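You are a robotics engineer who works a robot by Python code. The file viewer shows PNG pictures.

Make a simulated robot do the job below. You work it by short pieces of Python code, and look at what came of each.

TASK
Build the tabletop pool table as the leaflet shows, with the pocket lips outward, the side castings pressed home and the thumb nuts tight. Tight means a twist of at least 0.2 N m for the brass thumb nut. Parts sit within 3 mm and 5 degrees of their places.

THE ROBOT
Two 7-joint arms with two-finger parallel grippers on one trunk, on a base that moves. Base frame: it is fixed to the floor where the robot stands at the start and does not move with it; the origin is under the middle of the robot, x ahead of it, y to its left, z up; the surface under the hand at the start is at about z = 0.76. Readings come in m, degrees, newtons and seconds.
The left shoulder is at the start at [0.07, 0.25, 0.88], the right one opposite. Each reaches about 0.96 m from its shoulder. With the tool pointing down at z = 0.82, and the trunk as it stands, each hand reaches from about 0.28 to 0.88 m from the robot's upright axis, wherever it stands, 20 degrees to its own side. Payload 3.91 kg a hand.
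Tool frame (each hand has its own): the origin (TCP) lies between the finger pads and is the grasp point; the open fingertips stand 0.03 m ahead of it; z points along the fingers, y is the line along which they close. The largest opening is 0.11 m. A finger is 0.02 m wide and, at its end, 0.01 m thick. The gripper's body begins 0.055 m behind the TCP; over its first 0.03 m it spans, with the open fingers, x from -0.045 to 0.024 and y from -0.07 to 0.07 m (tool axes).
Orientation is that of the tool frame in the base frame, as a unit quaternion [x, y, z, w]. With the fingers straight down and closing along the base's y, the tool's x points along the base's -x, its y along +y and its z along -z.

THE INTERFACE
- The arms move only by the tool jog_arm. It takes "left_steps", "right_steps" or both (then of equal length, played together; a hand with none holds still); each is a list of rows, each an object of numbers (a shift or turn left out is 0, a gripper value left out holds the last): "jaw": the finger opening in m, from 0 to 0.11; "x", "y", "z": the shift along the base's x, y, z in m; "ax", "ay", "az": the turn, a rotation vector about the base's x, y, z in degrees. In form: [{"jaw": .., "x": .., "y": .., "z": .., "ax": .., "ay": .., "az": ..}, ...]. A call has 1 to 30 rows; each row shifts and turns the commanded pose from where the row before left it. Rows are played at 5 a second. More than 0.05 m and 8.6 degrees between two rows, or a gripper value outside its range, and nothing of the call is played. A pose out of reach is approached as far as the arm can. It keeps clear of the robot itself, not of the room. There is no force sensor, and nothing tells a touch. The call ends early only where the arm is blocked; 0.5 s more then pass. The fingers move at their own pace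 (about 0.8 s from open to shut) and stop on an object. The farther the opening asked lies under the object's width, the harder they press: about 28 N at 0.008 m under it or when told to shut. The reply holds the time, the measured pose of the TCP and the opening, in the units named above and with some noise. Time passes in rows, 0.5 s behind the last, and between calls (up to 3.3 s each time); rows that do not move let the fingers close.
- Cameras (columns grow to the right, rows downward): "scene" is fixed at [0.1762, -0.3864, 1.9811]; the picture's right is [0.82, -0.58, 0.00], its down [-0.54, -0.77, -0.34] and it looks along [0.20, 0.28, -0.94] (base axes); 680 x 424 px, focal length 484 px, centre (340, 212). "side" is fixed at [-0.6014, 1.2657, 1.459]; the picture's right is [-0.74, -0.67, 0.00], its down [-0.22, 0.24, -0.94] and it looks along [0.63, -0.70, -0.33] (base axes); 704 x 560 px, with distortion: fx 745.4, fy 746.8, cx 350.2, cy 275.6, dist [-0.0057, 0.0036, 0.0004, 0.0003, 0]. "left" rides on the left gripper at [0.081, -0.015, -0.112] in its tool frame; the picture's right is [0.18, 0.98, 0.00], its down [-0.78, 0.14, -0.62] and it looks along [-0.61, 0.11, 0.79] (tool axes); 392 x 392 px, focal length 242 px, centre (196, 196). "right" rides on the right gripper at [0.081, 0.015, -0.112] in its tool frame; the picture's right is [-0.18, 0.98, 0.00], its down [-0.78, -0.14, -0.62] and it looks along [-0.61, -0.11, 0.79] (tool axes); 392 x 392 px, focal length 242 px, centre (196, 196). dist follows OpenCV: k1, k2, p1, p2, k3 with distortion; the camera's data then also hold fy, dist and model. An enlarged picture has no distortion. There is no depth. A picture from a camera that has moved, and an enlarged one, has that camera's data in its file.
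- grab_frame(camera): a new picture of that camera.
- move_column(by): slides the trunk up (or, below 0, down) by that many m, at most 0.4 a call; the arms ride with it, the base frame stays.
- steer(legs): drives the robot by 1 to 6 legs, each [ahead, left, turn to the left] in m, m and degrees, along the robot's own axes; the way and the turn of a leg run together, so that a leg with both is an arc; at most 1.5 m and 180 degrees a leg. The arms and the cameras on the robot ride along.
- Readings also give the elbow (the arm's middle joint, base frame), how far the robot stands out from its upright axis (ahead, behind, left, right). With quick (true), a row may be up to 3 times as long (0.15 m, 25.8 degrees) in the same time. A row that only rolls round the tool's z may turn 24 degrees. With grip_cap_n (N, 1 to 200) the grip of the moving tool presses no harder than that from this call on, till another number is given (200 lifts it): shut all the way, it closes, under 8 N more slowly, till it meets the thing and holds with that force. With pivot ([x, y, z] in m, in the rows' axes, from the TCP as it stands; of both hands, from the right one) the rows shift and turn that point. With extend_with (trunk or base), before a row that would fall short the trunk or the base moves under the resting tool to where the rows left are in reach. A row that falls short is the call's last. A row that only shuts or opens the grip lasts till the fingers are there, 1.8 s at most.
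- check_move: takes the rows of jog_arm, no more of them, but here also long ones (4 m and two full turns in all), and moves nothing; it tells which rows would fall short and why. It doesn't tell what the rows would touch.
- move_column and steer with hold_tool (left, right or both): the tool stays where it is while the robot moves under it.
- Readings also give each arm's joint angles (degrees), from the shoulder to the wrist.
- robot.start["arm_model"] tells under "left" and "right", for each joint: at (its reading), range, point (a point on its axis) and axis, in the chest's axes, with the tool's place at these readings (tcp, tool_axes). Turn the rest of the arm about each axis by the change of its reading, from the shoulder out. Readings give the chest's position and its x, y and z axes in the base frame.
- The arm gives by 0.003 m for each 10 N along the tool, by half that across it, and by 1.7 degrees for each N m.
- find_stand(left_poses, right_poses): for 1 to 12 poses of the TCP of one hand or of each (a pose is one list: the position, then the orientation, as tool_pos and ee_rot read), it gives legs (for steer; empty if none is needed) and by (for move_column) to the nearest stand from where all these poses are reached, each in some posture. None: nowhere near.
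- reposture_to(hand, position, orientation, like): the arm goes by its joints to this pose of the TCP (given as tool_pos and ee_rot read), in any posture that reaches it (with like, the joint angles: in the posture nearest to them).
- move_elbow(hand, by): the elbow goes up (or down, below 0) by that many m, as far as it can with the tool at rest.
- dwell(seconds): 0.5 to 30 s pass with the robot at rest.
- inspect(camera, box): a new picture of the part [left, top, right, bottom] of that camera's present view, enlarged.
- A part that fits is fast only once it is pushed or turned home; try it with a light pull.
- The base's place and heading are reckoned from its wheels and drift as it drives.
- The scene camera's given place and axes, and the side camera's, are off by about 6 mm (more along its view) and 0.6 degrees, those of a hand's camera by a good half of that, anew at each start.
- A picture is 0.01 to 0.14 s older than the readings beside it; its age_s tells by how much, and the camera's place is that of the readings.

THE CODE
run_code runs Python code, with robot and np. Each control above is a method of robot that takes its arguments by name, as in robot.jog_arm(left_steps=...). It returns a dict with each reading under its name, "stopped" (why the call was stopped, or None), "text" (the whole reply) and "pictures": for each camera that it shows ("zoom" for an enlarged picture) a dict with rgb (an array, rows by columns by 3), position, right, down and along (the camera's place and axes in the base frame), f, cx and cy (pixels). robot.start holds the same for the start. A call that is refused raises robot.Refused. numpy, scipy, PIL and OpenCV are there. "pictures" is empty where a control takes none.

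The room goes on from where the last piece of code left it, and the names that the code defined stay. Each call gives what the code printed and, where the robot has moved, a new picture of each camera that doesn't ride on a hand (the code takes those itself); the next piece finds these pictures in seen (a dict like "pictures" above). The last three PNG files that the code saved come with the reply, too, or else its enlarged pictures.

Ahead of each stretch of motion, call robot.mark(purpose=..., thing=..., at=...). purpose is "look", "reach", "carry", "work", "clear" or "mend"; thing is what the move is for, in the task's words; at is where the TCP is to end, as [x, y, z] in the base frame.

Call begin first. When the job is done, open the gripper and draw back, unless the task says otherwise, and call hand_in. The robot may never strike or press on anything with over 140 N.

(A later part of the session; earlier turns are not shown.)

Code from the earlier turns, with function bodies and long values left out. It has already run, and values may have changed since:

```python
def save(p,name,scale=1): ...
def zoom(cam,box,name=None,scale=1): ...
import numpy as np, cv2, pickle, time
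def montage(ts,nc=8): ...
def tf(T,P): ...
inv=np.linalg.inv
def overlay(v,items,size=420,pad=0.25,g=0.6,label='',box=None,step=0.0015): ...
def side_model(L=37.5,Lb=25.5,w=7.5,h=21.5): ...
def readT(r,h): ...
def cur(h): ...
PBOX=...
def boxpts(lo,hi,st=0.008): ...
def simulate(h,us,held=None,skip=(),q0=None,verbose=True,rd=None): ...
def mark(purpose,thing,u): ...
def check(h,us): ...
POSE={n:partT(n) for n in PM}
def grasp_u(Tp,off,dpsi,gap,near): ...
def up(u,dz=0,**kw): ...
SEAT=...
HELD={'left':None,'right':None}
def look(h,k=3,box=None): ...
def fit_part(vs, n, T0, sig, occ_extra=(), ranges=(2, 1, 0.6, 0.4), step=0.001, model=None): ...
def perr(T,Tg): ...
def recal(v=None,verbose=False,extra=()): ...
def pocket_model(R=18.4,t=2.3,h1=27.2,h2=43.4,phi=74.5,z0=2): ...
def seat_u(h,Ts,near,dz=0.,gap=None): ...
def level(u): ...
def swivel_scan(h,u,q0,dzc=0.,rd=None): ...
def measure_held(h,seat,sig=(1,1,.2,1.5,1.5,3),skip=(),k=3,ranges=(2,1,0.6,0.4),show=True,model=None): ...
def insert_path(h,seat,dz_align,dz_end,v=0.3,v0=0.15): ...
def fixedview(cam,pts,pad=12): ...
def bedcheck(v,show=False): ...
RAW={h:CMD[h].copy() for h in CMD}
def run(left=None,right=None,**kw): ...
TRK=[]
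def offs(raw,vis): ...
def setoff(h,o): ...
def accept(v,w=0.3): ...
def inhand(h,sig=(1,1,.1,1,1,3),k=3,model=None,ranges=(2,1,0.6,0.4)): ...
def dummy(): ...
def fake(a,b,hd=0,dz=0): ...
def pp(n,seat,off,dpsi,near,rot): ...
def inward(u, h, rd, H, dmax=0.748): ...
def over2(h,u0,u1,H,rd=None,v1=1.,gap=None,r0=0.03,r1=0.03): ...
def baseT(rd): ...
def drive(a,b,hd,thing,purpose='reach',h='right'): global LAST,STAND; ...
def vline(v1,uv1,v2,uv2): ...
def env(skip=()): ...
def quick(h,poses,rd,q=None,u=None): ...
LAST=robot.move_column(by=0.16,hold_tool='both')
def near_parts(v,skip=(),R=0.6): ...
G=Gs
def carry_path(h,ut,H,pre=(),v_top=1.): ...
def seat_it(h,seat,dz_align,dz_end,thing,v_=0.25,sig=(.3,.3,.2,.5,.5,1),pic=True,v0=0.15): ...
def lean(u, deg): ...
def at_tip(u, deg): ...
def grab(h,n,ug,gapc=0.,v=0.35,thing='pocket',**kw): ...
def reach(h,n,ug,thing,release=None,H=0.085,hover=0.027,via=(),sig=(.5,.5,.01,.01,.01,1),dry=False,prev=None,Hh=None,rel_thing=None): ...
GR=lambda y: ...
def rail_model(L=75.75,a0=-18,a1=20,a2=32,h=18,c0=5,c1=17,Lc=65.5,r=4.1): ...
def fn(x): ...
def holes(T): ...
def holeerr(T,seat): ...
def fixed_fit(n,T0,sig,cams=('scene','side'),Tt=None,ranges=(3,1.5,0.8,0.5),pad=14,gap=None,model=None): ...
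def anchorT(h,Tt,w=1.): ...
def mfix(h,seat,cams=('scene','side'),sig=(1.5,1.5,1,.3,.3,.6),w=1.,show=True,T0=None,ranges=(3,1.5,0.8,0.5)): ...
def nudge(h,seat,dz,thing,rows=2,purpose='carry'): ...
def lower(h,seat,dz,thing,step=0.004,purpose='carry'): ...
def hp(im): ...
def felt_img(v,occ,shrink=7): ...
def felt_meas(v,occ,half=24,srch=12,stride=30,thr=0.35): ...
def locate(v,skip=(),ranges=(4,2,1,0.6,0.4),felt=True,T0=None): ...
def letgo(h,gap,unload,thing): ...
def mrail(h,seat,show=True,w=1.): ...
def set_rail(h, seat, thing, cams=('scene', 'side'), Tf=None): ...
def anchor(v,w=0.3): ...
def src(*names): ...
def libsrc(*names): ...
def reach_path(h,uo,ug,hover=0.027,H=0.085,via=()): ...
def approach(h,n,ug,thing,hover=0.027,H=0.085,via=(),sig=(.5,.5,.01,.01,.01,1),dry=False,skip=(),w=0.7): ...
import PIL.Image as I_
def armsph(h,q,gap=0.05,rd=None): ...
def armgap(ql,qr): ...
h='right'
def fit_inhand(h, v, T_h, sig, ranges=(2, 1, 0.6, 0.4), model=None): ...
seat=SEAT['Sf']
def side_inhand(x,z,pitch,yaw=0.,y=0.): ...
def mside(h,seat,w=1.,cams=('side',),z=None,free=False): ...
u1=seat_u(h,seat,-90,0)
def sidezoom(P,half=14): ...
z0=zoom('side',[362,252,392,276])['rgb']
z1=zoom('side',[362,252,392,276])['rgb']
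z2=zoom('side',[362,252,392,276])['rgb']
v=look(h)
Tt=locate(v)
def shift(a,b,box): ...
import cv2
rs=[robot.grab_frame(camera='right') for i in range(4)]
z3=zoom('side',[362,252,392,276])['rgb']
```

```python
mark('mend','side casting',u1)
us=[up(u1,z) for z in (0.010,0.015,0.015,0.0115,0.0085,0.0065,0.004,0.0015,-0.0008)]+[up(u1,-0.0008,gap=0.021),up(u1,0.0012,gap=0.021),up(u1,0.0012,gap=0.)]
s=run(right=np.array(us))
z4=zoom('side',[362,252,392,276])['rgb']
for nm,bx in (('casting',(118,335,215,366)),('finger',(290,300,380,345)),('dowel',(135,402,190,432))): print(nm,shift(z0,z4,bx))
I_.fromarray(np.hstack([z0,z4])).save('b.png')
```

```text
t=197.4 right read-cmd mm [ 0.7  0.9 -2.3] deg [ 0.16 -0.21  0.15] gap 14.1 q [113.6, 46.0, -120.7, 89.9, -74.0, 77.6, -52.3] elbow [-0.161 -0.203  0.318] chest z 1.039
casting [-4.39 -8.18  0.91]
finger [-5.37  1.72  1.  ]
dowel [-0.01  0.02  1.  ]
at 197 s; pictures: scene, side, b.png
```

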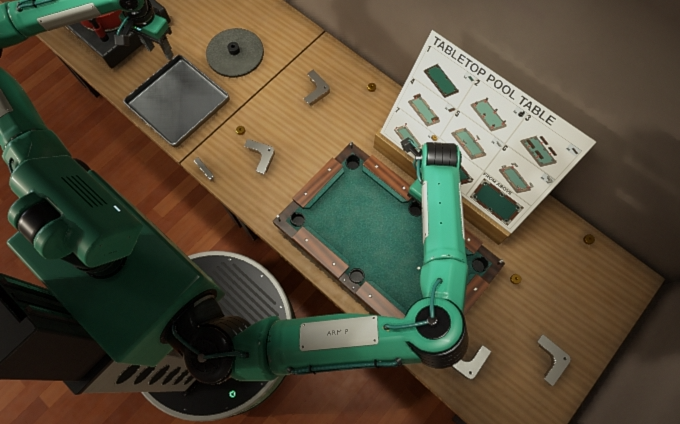

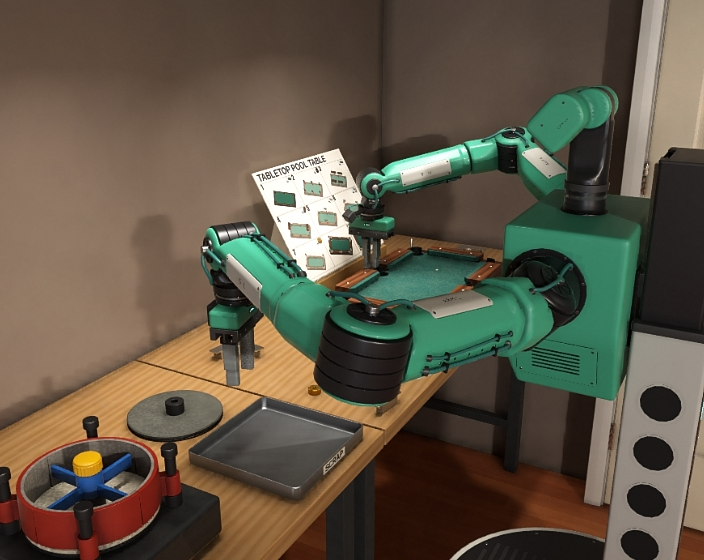

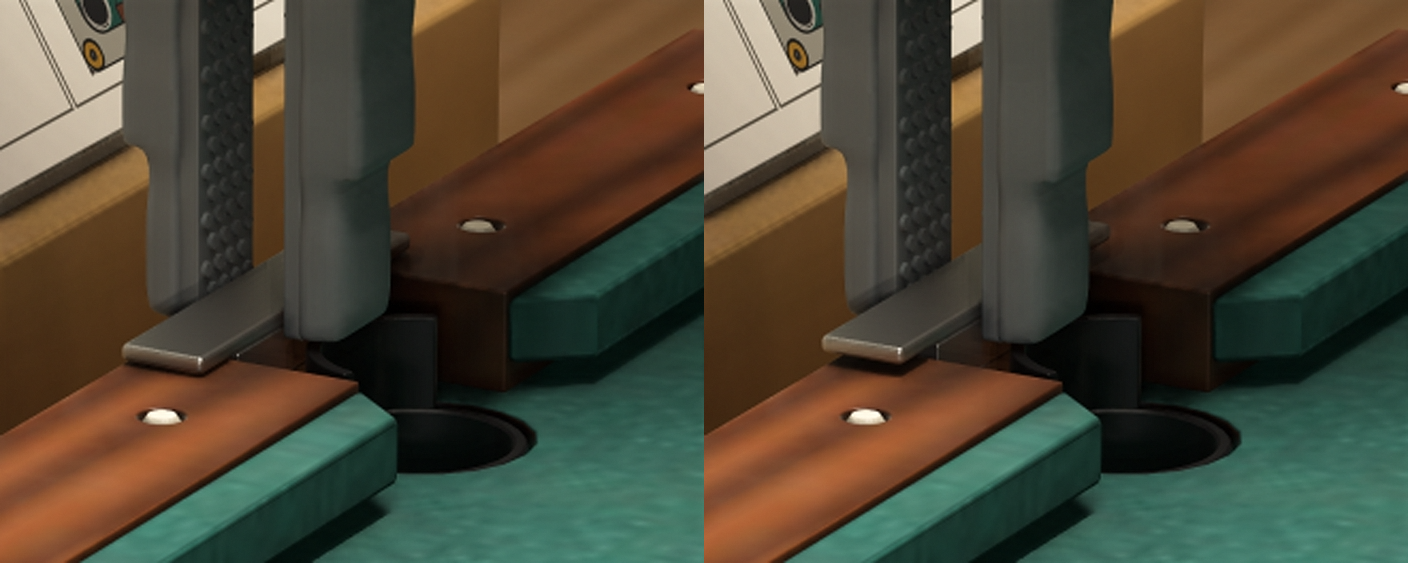

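```python
u2=u1.copy(); u2[0]-=0.0007
mark('mend','side casting',up(u2,0.0037)); s=run(right=np.array([up(u1,0.0012,gap=0.021),up(u2,0.0037,gap=0.021),up(u2,0.0037,gap=0.)]))
z5=zoom('side',[362,252,392,276])['rgb']
for nm,bx in (('casting',(118,335,215,366)),('finger',(290,300,380,345)),('dowel',(135,402,190,432))): print(nm,shift(z0,z5,bx))
I_.fromarray(np.hstack([z0,z5])).save('b.png')
```

```text
t=198.6 right read-cmd mm [ 1.9  0.3 -0.6] deg [ 0.25  0.07 -0.21] gap 14.1 q [113.8, 46.4, -120.6, 90.2, -74.0, 77.5, -52.3] elbow [-0.165 -0.204  0.315] chest z 1.039
casting [-0.49 -6.61  0.94]
finger [ -1.79 -11.91   1.  ]
dowel [-0.02  0.02  1.  ]
at 199 s; pictures: scene, side, b.png
```

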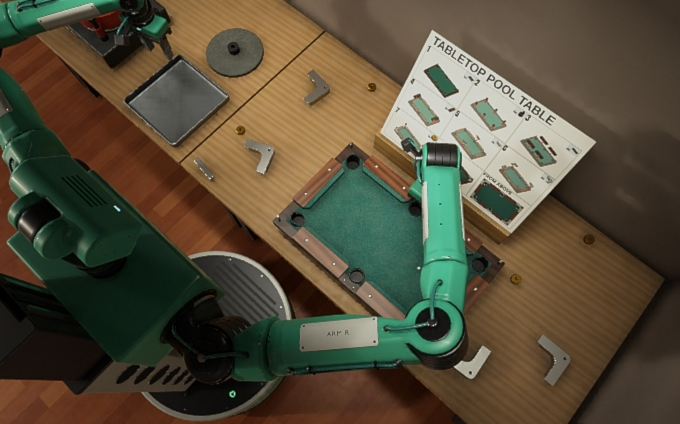

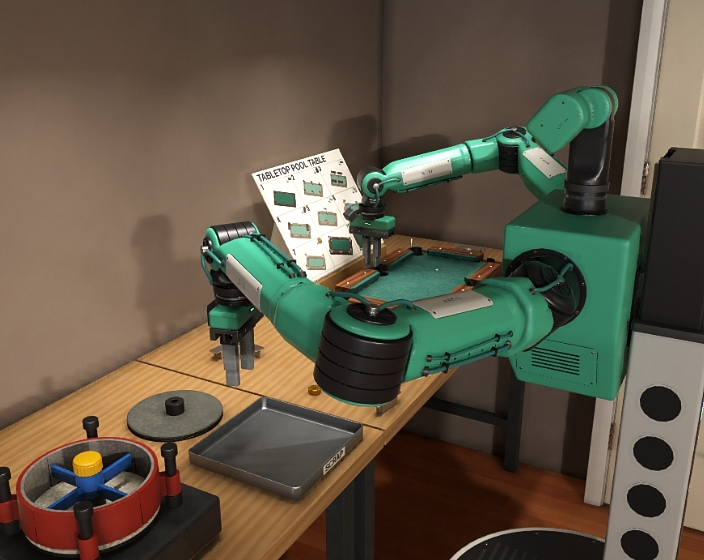

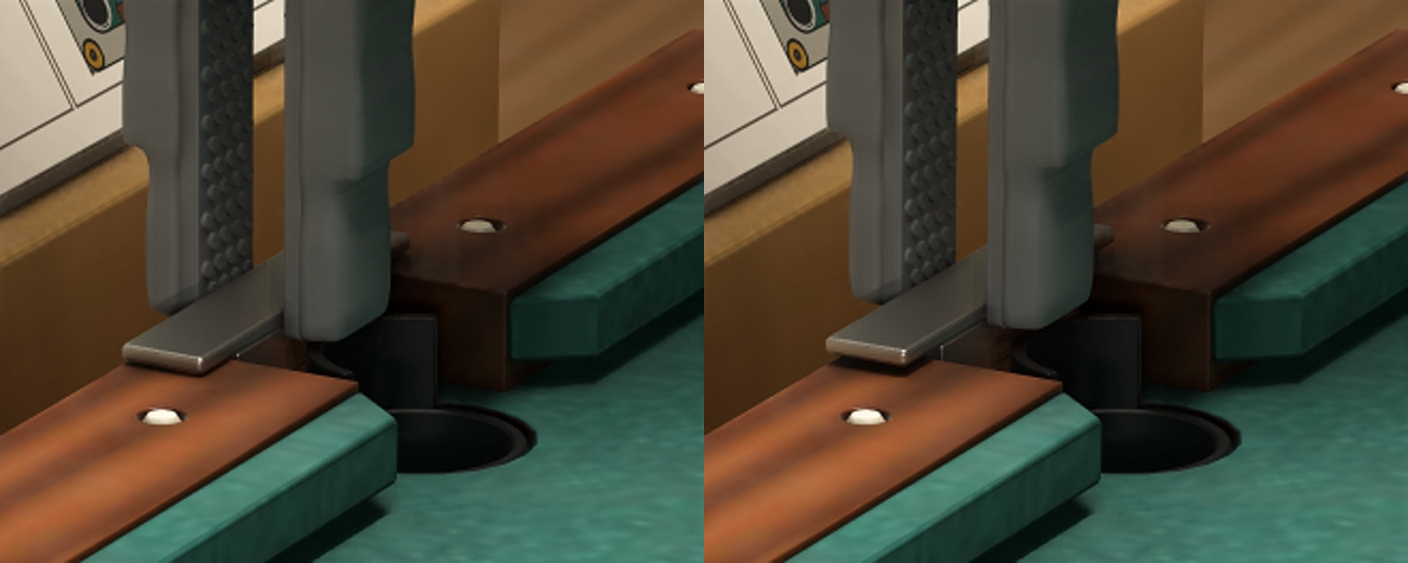

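```python
mark('work','side casting',up(u2,0.001)); s=run(right=np.array([up(u2,z) for z in (0.001,-0.002,-0.005,-0.0075,-0.0075)]))
z6=zoom('side',[362,252,392,276])['rgb']
for nm,bx in (('casting',(118,335,215,366)),('finger',(290,300,380,345)),('dowel',(135,402,190,432))): print(nm,shift(z0,z6,bx))
I_.fromarray(np.hstack([z0,z6])).save('b.png')
```

```text
t=199.8 right read-cmd mm [1.8 0.2 8.8] deg [-0.01  0.08 -0.78] gap 14.3 q [113.5, 46.5, -120.5, 90.2, -74.5, 77.0, -52.1] elbow [-0.159 -0.205  0.316] chest z 1.039
casting [-1.57  0.15  0.99]
finger [-2.52 -3.91  1.  ]
dowel [-0.03  0.    1.  ]
at 200 s; pictures: scene, side, b.png
```

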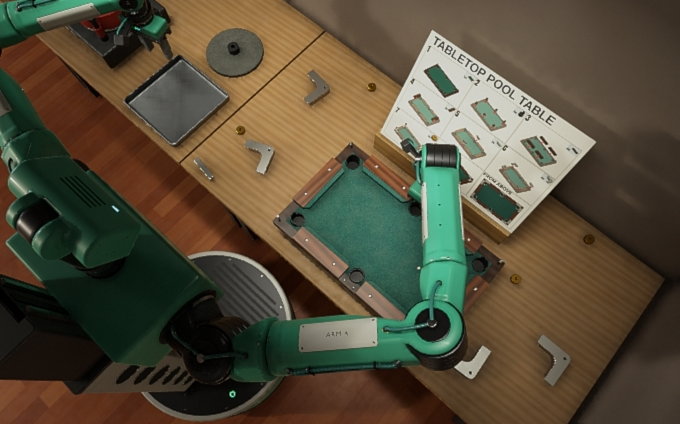

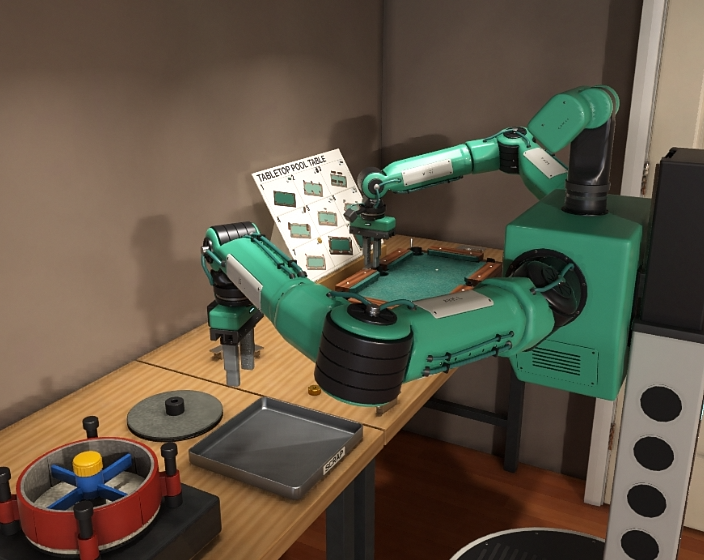

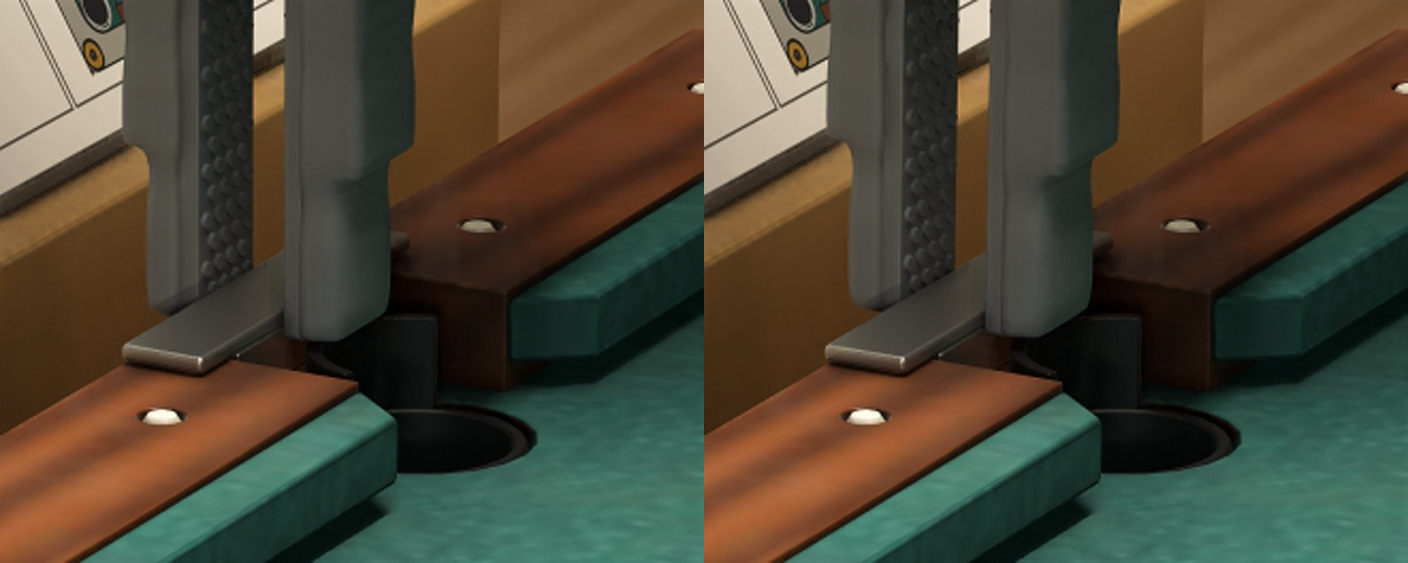

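```python
mark('work','side casting',up(u2,0.0034)); s=run(right=np.array([up(u2,z) for z in (-0.003,0.0005,0.0024,0.0034)]))
z7=zoom('side',[362,252,392,276])['rgb']
for nm,bx in (('casting',(118,335,215,366)),('finger',(290,300,380,345)),('dowel',(135,402,190,432))): print(nm,shift(z0,z7,bx))
I_.fromarray(np.hstack([z6,z7])).save('b.png')
```

```text
t=200.9 right read-cmd mm [ 2.   0.2 -2.2] deg [-0.01  0.05 -0.37] gap 14.0 q [114.3, 46.4, -121.5, 90.5, -73.8, 76.7, -52.2] elbow [-0.162 -0.203  0.318] chest z 1.040
casting [-1.31 -0.15  0.99]
finger [-2.14 -3.66  1.  ]
dowel [-0.02  0.01  1.  ]
at 201 s; pictures: scene, side, b.png
```

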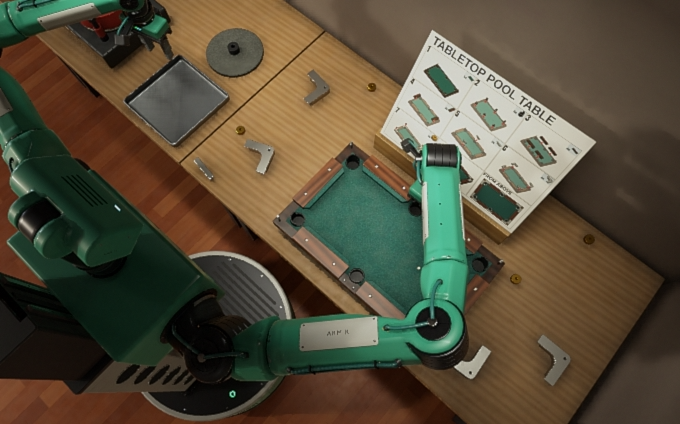

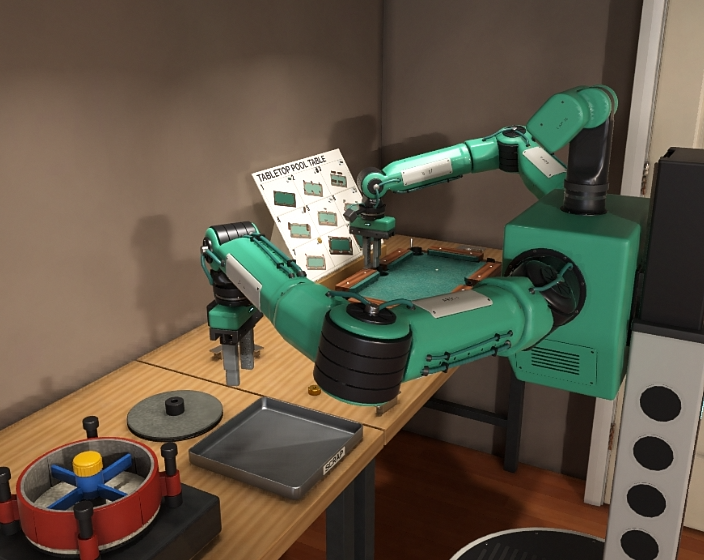

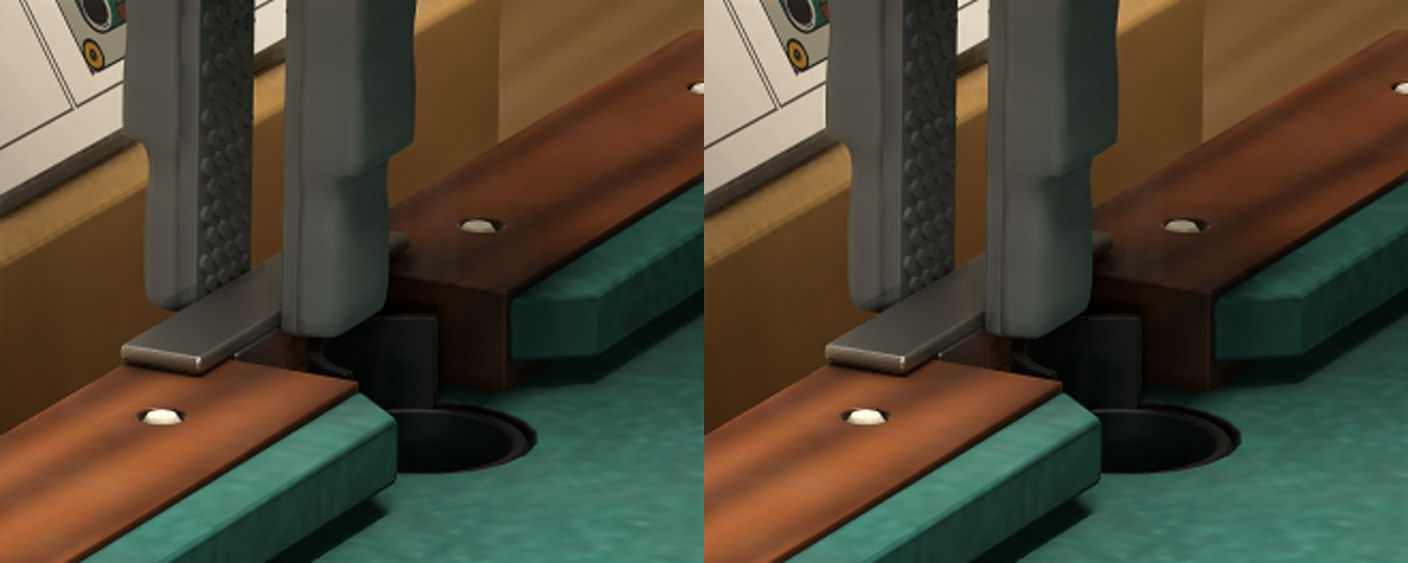

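```python
POSE['SA']=SEAT['Sf'].copy(); HELD[h]=None
letgo(h,0.026,0.,'side casting')
z8=zoom('side',[362,252,392,276])['rgb']
print('casting',shift(z0,z8,(118,335,215,366)))
def shift2(a,b,box,m=50):
    x0,y0,x1,y1=box; A=cv2.GaussianBlur(cv2.cvtColor(a,cv2.COLOR_RGB2GRAY).astype(np.float32),(0,0),1.2); B=cv2.GaussianBlur(cv2.cvtColor(b,cv2.COLOR_RGB2GRAY).astype(np.float32),(0,0),1.2)
    r=cv2.matchTemplate(B[y0-m:y1+m,x0-m:x1+m],A[y0:y1,x0:x1],cv2.TM_CCOEFF_NORMED); j,i=np.unravel_index(r.argmax(),r.shape); return i-m,j-m,round(float(r.max()),2)
print('inner finger',shift2(z7,z8,(290,130,410,200)),'outer',shift2(z7,z8,(140,110,245,200)))
I_.fromarray(np.hstack([z7,z8])).save('b.png')
GS=(0,0,47.8); ugB=grasp_u(POSE['SB'],GS,-90,0.036,-97); print(ugB)
pr=reach_path(h,cur(h),ugB,hover=0.02,H=0.095); QR,EL=simulate(h,np.r_[pr,[ugB]],skip=['SA','SB']); check(h,pr)
```

```text
t=201.7 right read-cmd mm [-0.4  0.1 -0.3] deg [-0.01 -0.14  0.06] gap 26.2 q [114.4, 46.0, -121.5, 90.2, -73.6, 77.4, -52.2] elbow [-0.161 -0.206  0.318] chest z 1.039
casting [-1.59  0.09  0.98]
inner finger (np.int64(34), np.int64(-8), 0.99) outer (np.int64(-30), np.int64(11), 0.92)
[ -0.1582   0.514   -0.0224 -97.55     0.       0.       0.036 ]
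right 24 rows; ikerr 0.0000 q_end [ 116.  -17. -114.  101.  -68.   57.   24.] margin [ 47.   6.  26.  32.  91.  34. 119.] elbow [-0.085  0.209  0.365]
   close: []
check: every row is in reach
at 202 s; pictures: scene, side, b.png
```

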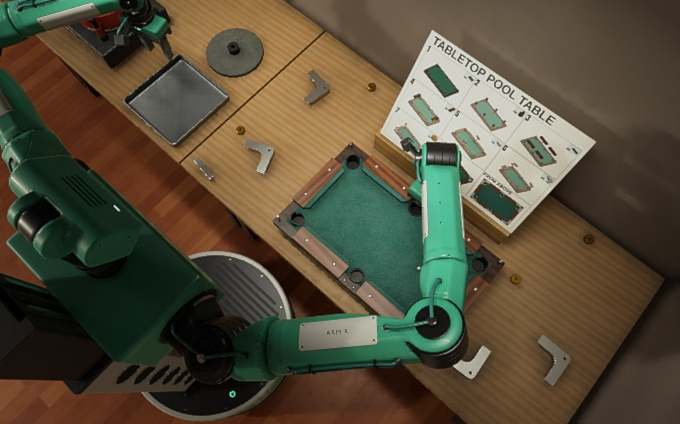

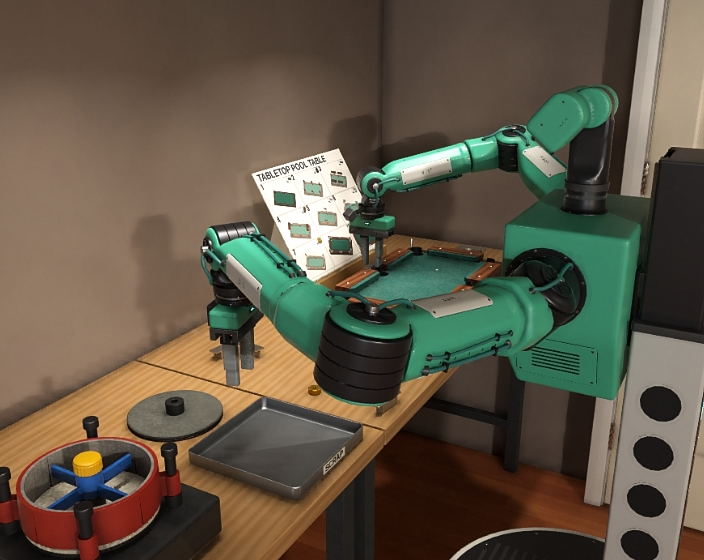

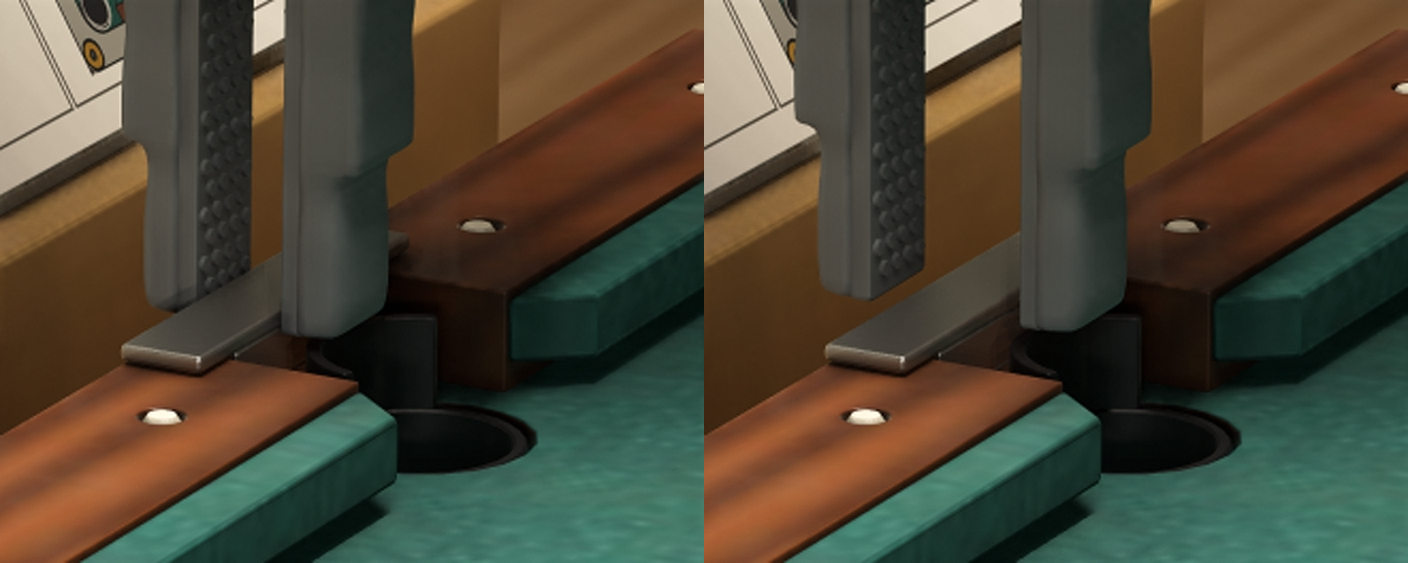

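```python
v=approach(h,'SB',ugB,'side casting',hover=0.02,H=0.095)
```

```text
t=206.7 right read-cmd mm [ 1.4 -0.6  0.4] deg [ 0.19 -0.12 -0.24] gap 35.6 q [117.1, -15.7, -111.1, 102.5, -67.5, 58.8, 24.3] elbow [-0.086  0.202  0.376] chest z 1.038
r77 vis-cmd [ 0.01 -0.28  0.63] [ 0.28 -0.14 -0.  ] sd [0.14 0.12 0.27] {'KA': (90, 0.09), 'SB': (136, 0.15)}
 offset now [-1.19  6.47  2.22 -0.33 -0.13  0.31] w 0.7
 fit SB shift [-0.04  0.01 -0.    0.   -0.    0.14] sd [0.03 0.06 0.01 0.01 0.01 0.08] [(273, 271, 0.15)]
at 207 s; pictures: scene, side, a.png
```

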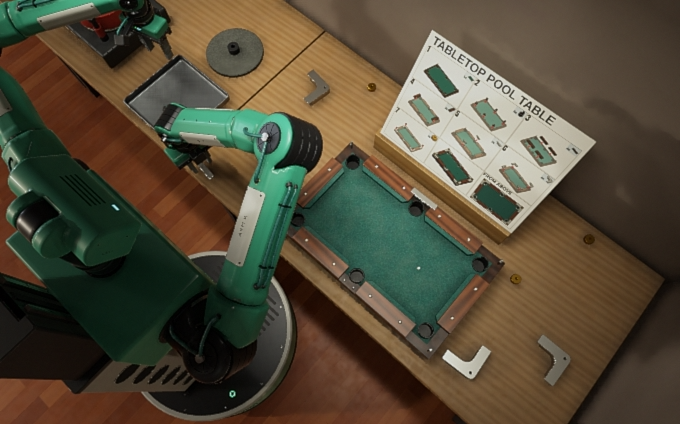

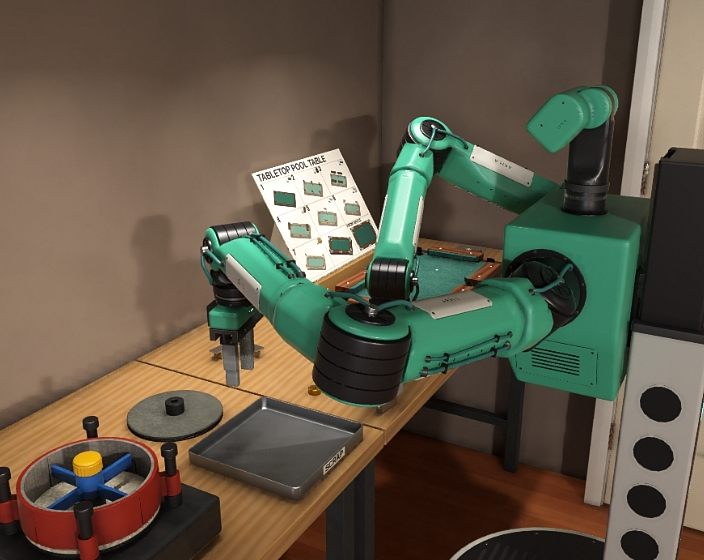

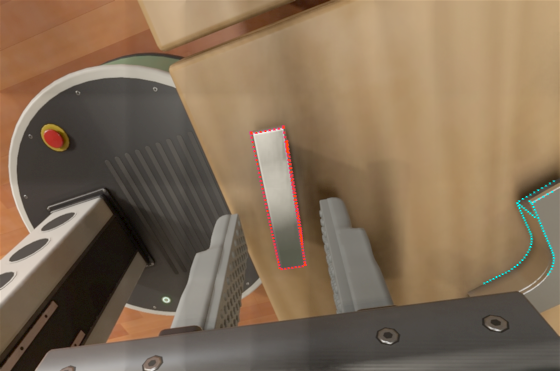

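```python
GS=(0,0,47.9); ug=grasp_u(POSE['SB'],GS,-90,0.036,-97)
s=grab(h,'SB',ug,gapc=0.,thing='side casting')
v=look(h); Tt=locate(v)
Th=side_inhand(0,0.0476,0.); Th2,it=fit_inhand(h,v,Th,(.3,1.5,.2,.3,.3,.5))
Th3,it3=fit_inhand(h,v,Th,(.3,1.5,2,.3,.3,.5))
print((inv(Tt)@POSE['SB']).round(4))
a=zoom('scene',[185,145,225,190]); save(overlay(v,it,size=600,pad=0.2),'a.png'); save(a,'b.png')
HELD[h]=('SB',side_inhand(Th2[0,3],0.0476,0.))
seat=SEAT['Sn']; ut=seat_u(h,seat,-90,0.022); print(ut)
p=carry_path(h,ut,0.095); Q_,EL=simulate(h,p,held=HELD[h]); check(h,np.r_[p,[up(ut,-0.03)]])
```

```text
t=208.2 right read-cmd mm [ 1.  -0.   0.3] deg [-0.27  0.   -0.01] gap 14.1 q [115.8, -17.0, -113.3, 102.0, -68.6, 56.7, 25.1] elbow [-0.085  0.207  0.366] chest z 1.039
r78 vis-cmd [ 0.04  1.3  -0.58] [-0.28  0.03  0.04] sd [1.03 1.07 1.35] {'KA': (24, 0.06)}
 fit SB shift [ 0.28 -0.79 -0.04  0.04  0.02 -0.52] sd [0.1  0.15 0.18 0.2  0.25 0.09] [(158, 157, 0.12)]
 in hand mm [-0.79  0.28 47.64] tilt [-0.04  0.02] yaw 90.52
 fit SB shift [ 0.22 -0.91 -0.25 -0.03  0.09 -0.51] sd [0.11 0.25 0.39 0.24 0.26 0.09] [(154, 152, 0.11)]
 in hand mm [-0.91  0.22 47.85] tilt [0.03 0.09] yaw 90.51
[[ 0.0049  1.      0.0004 -0.0013]
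 [ 1.     -0.0049 -0.0007  0.0002]
 [-0.0007  0.0004 -1.      0.0473]
 [ 0.      0.      0.      1.    ]]
[ -0.142    0.0008   0.0696 -90.       0.      -0.       0.    ]
right 20 rows; ikerr 0.0000 q_end [ 133.   77. -126.  140.  -79.   87.  -30.] margin [ 35.   6.  21.   3.  85.  26. 142.] elbow [-0.342 -0.311  0.275]
   close: ['held-table 4@0.0', 'held-RB_0 4@19.5', 'held-RF_0 4@19.5', 'held-PA_1 6@19.5']
check: every row is in reach
at 208 s; pictures: scene, side, a.png, b.png
```

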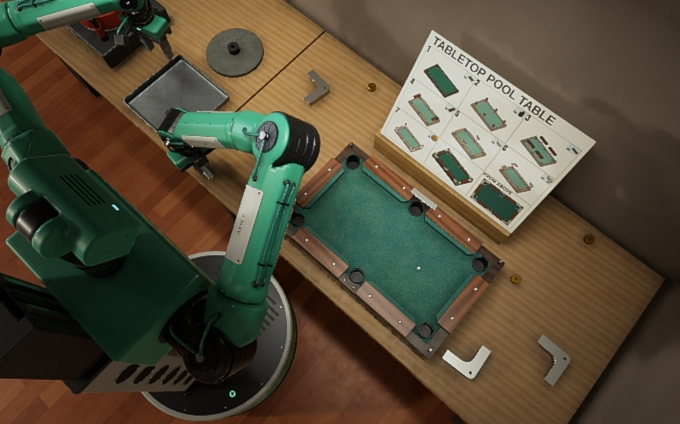

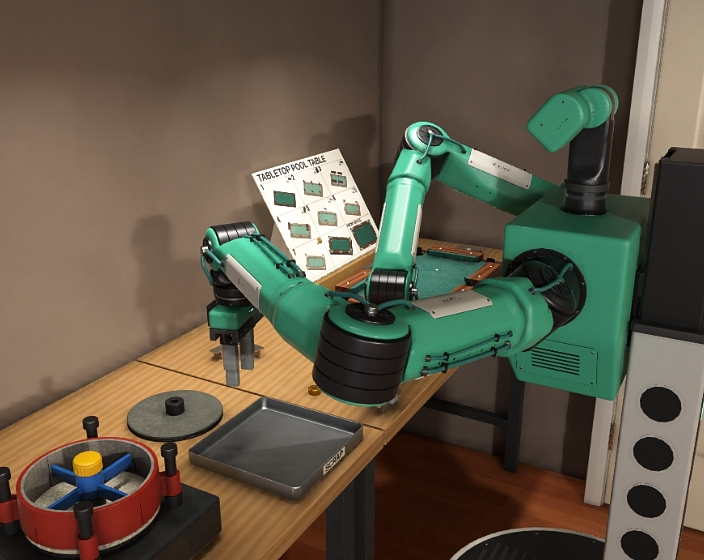

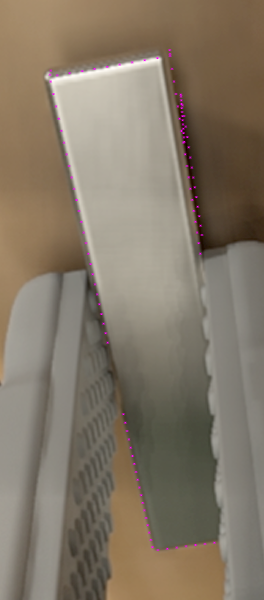

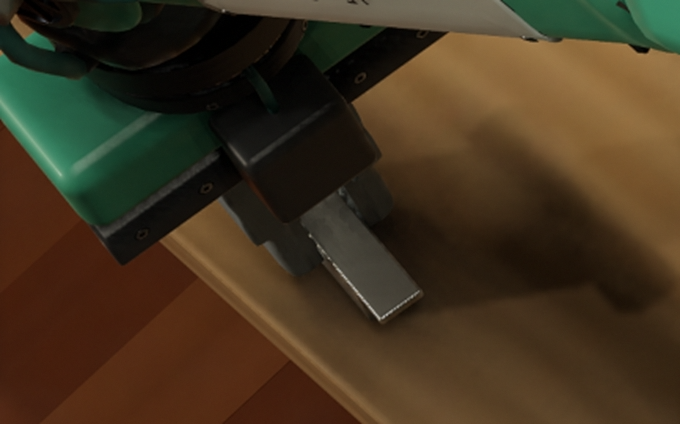

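```python
HELD[h]=('SB',side_inhand(-0.0008,0.0476,0.,0.,-0.00005))
mark('carry','side casting',seat_u(h,seat,-90,0)); s=run(right=p)
if not s: v,Tp,Tf=mside(h,seat,w=1.,cams=('scene','side'))
```

```text
t=212.6 right read-cmd mm [ 1.7  0.3 -0.6] deg [-0.54 -0.09 -0.08] gap 14.1 q [130.8, 76.8, -123.5, 140.6, -79.7, 87.6, -28.6] elbow [-0.342 -0.311  0.274] chest z 1.040
r79 vis-cmd [ 1.11  0.18 -1.07] [-0.36 -0.02  0.2 ] sd [0.06 0.07 0.13] {'bed': (78, 0.16), 'RB': (123, 0.13), 'RF': (31, 0.22), 'PA': (118, 0.17), 'felt': (130, 0.03, 0.98)}
 fit SB shift [ 0.26  0.07 -0.07  0.15  0.62 -0.24] sd [0.16 0.14 0.14 0.21 0.43 0.08] [(170, 165, 0.09)]
 in hand mm [-0.73  0.21 47.67] tilt [-0.15  0.62] yaw 90.24
 hand cam: nominal mm [ 0.89  0.15 20.93] deg [-0.02  0.2  -0.36] | fitted mm [ 1.16  0.22 20.86] deg [ 0.13  0.82 -0.6 ]
 offset now [-0.08  6.73  0.96 -0.28  0.03 -0.14] w 1.0
 fit SB shift [0. 0. 0. 0. 0. 0.] sd [1.  1.  2.  0.7 0.7 0.6] [None, None]
 fixed: mm [ 1.16  0.22 20.86] deg [ 0.13  0.82 -0.6 ]
at 213 s; pictures: scene, side, a.png
```

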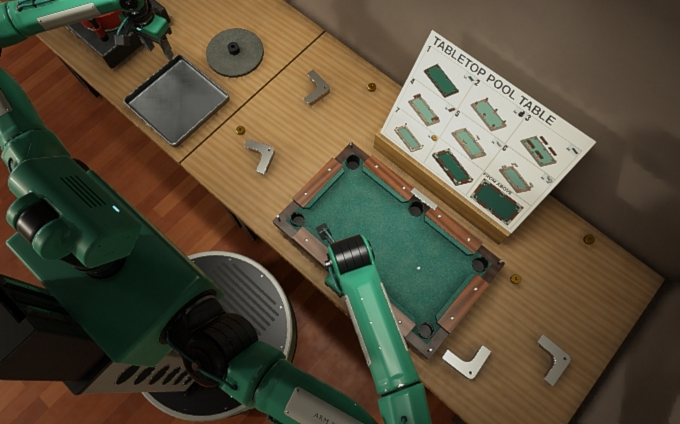

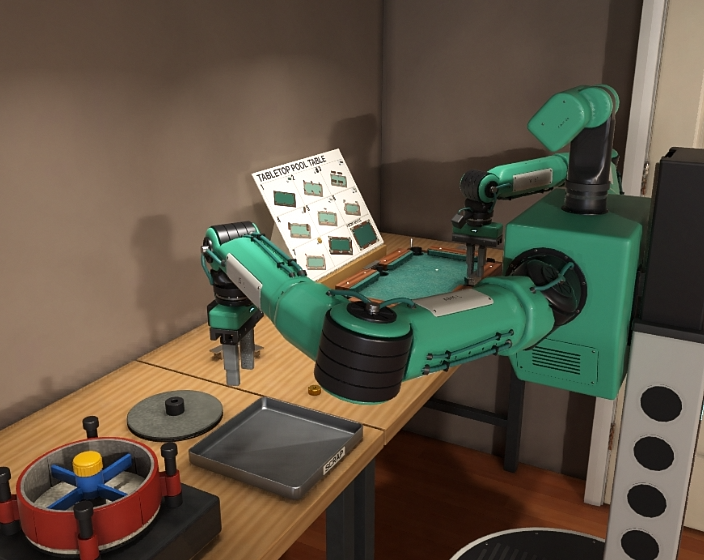

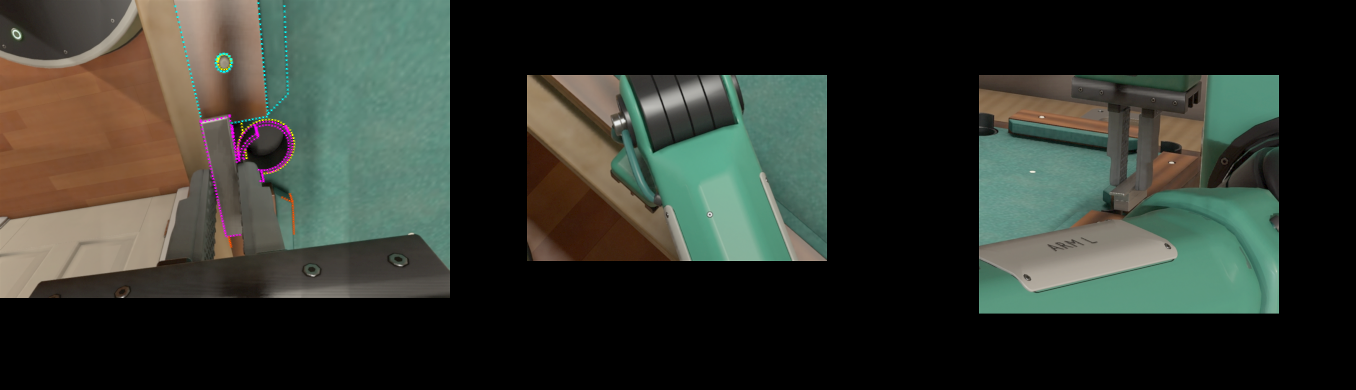

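```python
u0=cur(h); u1=seat_u(h,seat,-90,0); print(u0,u1)
us=np.array([up((u0+u1)/2,z=u1[2]+0.0205),up(u1,0.0197),up(u1,0.0175),up(u1,0.0145),up(u1,0.012),up(u1,0.0100)])
mark('carry','side casting',u1); s=run(right=us)
v,Tp,Tf=mside(h,seat,w=0.8,cams=None)
BX=[459,266,489,290]; y0=zoom('side',BX)['rgb']; I_.fromarray(y0).save('b.png')
```

```text
[ -0.1409   0.001    0.0685 -90.3596  -0.0159   0.1964   0.    ] [ -0.1419   0.0008   0.0476 -90.       0.      -0.       0.    ]
t=214.2 right read-cmd mm [-0.3 -0.   0.7] deg [ 0.04  0.21 -0.28] gap 14.1 q [129.4, 77.6, -124.0, 141.3, -81.6, 86.5, -29.1] elbow [-0.341 -0.315  0.267] chest z 1.040
r80 vis-cmd [-1.11 -0.15  0.36] [ 0.17  0.33 -0.1 ] sd [0.06 0.06 0.15] {'bed': (80, 0.14), 'RB': (119, 0.12), 'RF': (26, 0.24), 'PA': (100, 0.18), 'felt': (109, 0.03, 0.97)}
 fit SB shift [ 0.34  0.04 -0.07  0.09  0.41 -0.24] sd [0.16 0.14 0.14 0.21 0.44 0.08] [(163, 155, 0.08)]
 in hand mm [-0.76  0.29 47.67] tilt [-0.09  0.41] yaw 90.24
 hand cam: nominal mm [-1.03  0.13 10.36] deg [ 0.33 -0.1   0.17] | fitted mm [-0.69  0.17 10.29] deg [ 0.42  0.32 -0.07]
 offset now [-1.2   6.58  1.32  0.06 -0.07  0.03] w 0.8
at 214 s; pictures: scene, side, a.png, b.png
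```

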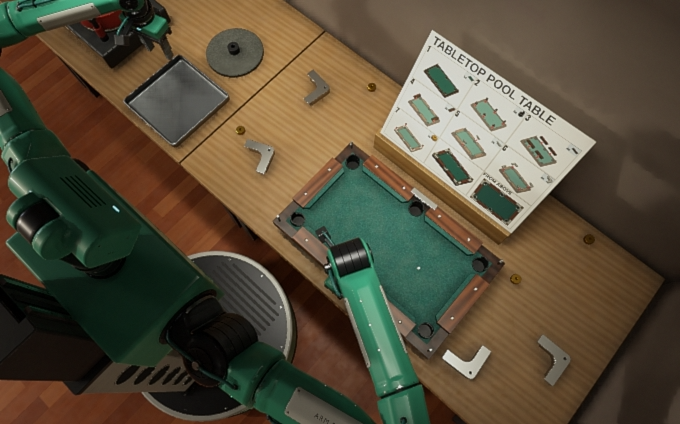

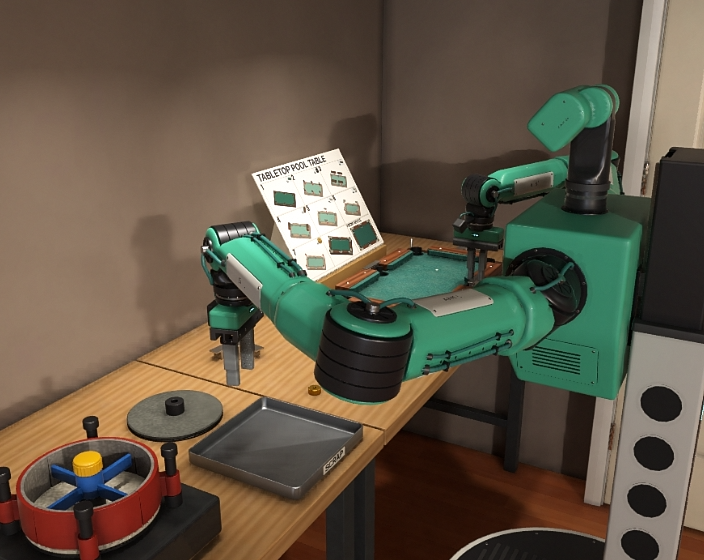

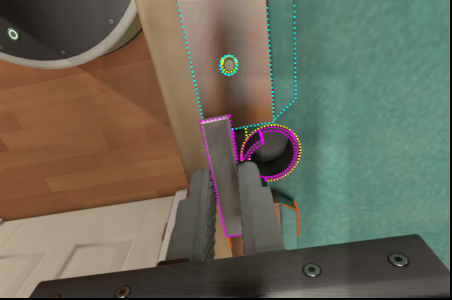

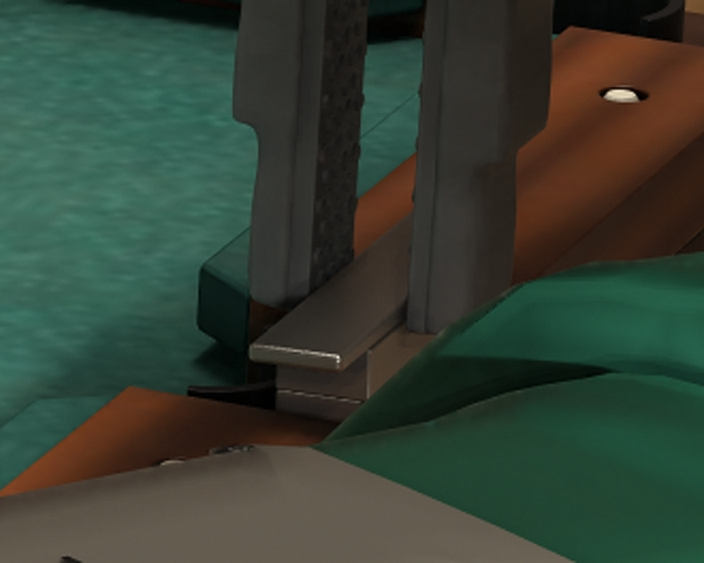

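```python
libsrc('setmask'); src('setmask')
S2=side_model(w=7.25,h=21.4)
T,it,vs=fixed_fit('SA',SEAT['Sf'],(1,1,.3,.1,.1,.6),('scene','side'),model=S2); print('SA',perr(T,SEAT['Sf']))
ts=[overlay(w_,[i],size=450,pad=0.4) for w_,i in zip(vs,it)]
T0=Tp.copy(); pts=tf(T0,boxpts(*PBOX['S'][0],0.05)); vv=fixedview('side',pts,6); print([k for k in vv])
save(montage(ts,2),'a.png')
```

```text
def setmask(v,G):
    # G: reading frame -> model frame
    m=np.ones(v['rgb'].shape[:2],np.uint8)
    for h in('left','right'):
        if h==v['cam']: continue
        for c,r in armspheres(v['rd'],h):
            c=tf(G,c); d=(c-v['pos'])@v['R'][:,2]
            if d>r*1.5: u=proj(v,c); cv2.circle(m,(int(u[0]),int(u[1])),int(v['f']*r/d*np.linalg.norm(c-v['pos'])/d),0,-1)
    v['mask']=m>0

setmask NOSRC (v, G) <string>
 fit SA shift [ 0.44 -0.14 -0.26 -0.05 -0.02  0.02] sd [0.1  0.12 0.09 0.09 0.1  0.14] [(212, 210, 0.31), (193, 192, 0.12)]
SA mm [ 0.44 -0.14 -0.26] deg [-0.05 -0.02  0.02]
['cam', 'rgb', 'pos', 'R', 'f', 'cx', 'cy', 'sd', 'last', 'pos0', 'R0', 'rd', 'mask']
at 214 s; pictures: a.png
```

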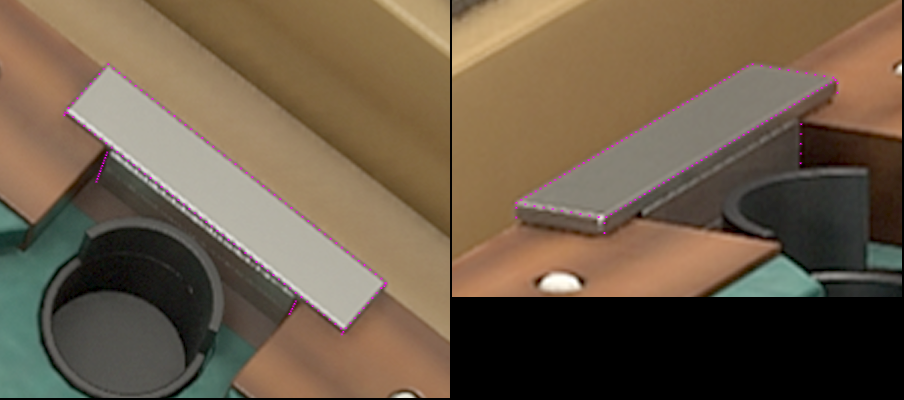

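```python
SEAT['Sf'][0,3]=0.14245; SEAT['Sn'][0,3]=-0.14245; POSE['SA']=SEAT['Sf'].copy(); seat=SEAT['Sn']
u1=seat_u(h,seat,-90,0)
mark('work','side casting',u1); s=run(right=np.array([up(u1,z) for z in (0.0088,0.0073,0.0055,0.003)]))
v,Tp,Tf=mside(h,seat,w=0,cams=None); y1=zoom('side',BX)['rgb']
if Tp[2,3]<0.0048:
    s=run(right=np.array([up(u1,z) for z in (0.0005,-0.0025,-0.0055,-0.008,-0.008)]))
    v,Tp,Tf=mside(h,seat,w=0,cams=None)
y2=zoom('side',BX)['rgb']; I_.fromarray(np.hstack([y1,y2])).save('b.png')
```

```text
t=215.4 right read-cmd mm [ 0.3 -0.4  1.2] deg [ 0.04 -0.32  0.03] gap 14.1 q [128.3, 77.0, -124.4, 141.0, -82.6, 86.0, -28.7] elbow [-0.338 -0.313  0.269] chest z 1.040
r81 vis-cmd [ 0.9  -0.13  0.96] [ 0.09 -0.18  0.21] sd [0.06 0.06 0.15] {'bed': (73, 0.16), 'RB': (123, 0.15), 'RF': (33, 0.29), 'PA': (83, 0.21), 'felt': (97, 0.03, 0.97)}
 fit SB shift [ 0.47  0.01 -0.07  0.06  0.18 -0.08] sd [0.16 0.14 0.14 0.22 0.44 0.09] [(154, 143, 0.07)]
 in hand mm [-0.79  0.42 47.67] tilt [-0.06  0.18] yaw 90.08
 hand cam: nominal mm [ 0.73 -0.28  3.96] deg [-0.18  0.21  0.09] | fitted mm [ 1.2  -0.27  3.89] deg [-0.12  0.39  0.01]
t=216.5 right read-cmd mm [-1.1  0.2  8.3] deg [ 0.04 -0.5  -0.12] gap 14.1 q [127.5, 77.1, -124.5, 141.2, -83.7, 85.5, -28.7] elbow [-0.339 -0.315  0.264] chest z 1.040
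r82 vis-cmd [-0.04 -0.11  7.72] [ 0.16 -0.24  0.04] sd [0.06 0.06 0.16] {'bed': (70, 0.14), 'RB': (123, 0.14), 'RF': (22, 0.29), 'PA': (74, 0.21), 'felt': (91, 0.03, 0.97)}
 fit SB shift [ 0.38  0.03 -0.03  0.4   0.21 -0.34] sd [0.17 0.14 0.15 0.21 0.46 0.09] [(132, 130, 0.07)]
 in hand mm [-0.77  0.33 47.63] tilt [-0.4  0.2] yaw 90.34
 hand cam: nominal mm [-0.06 -0.31 -0.28] deg [-0.24  0.04  0.16] | fitted mm [ 0.31 -0.27 -0.3 ] deg [ 0.16  0.24 -0.18]
at 217 s; pictures: scene, side, a.png, b.png
```

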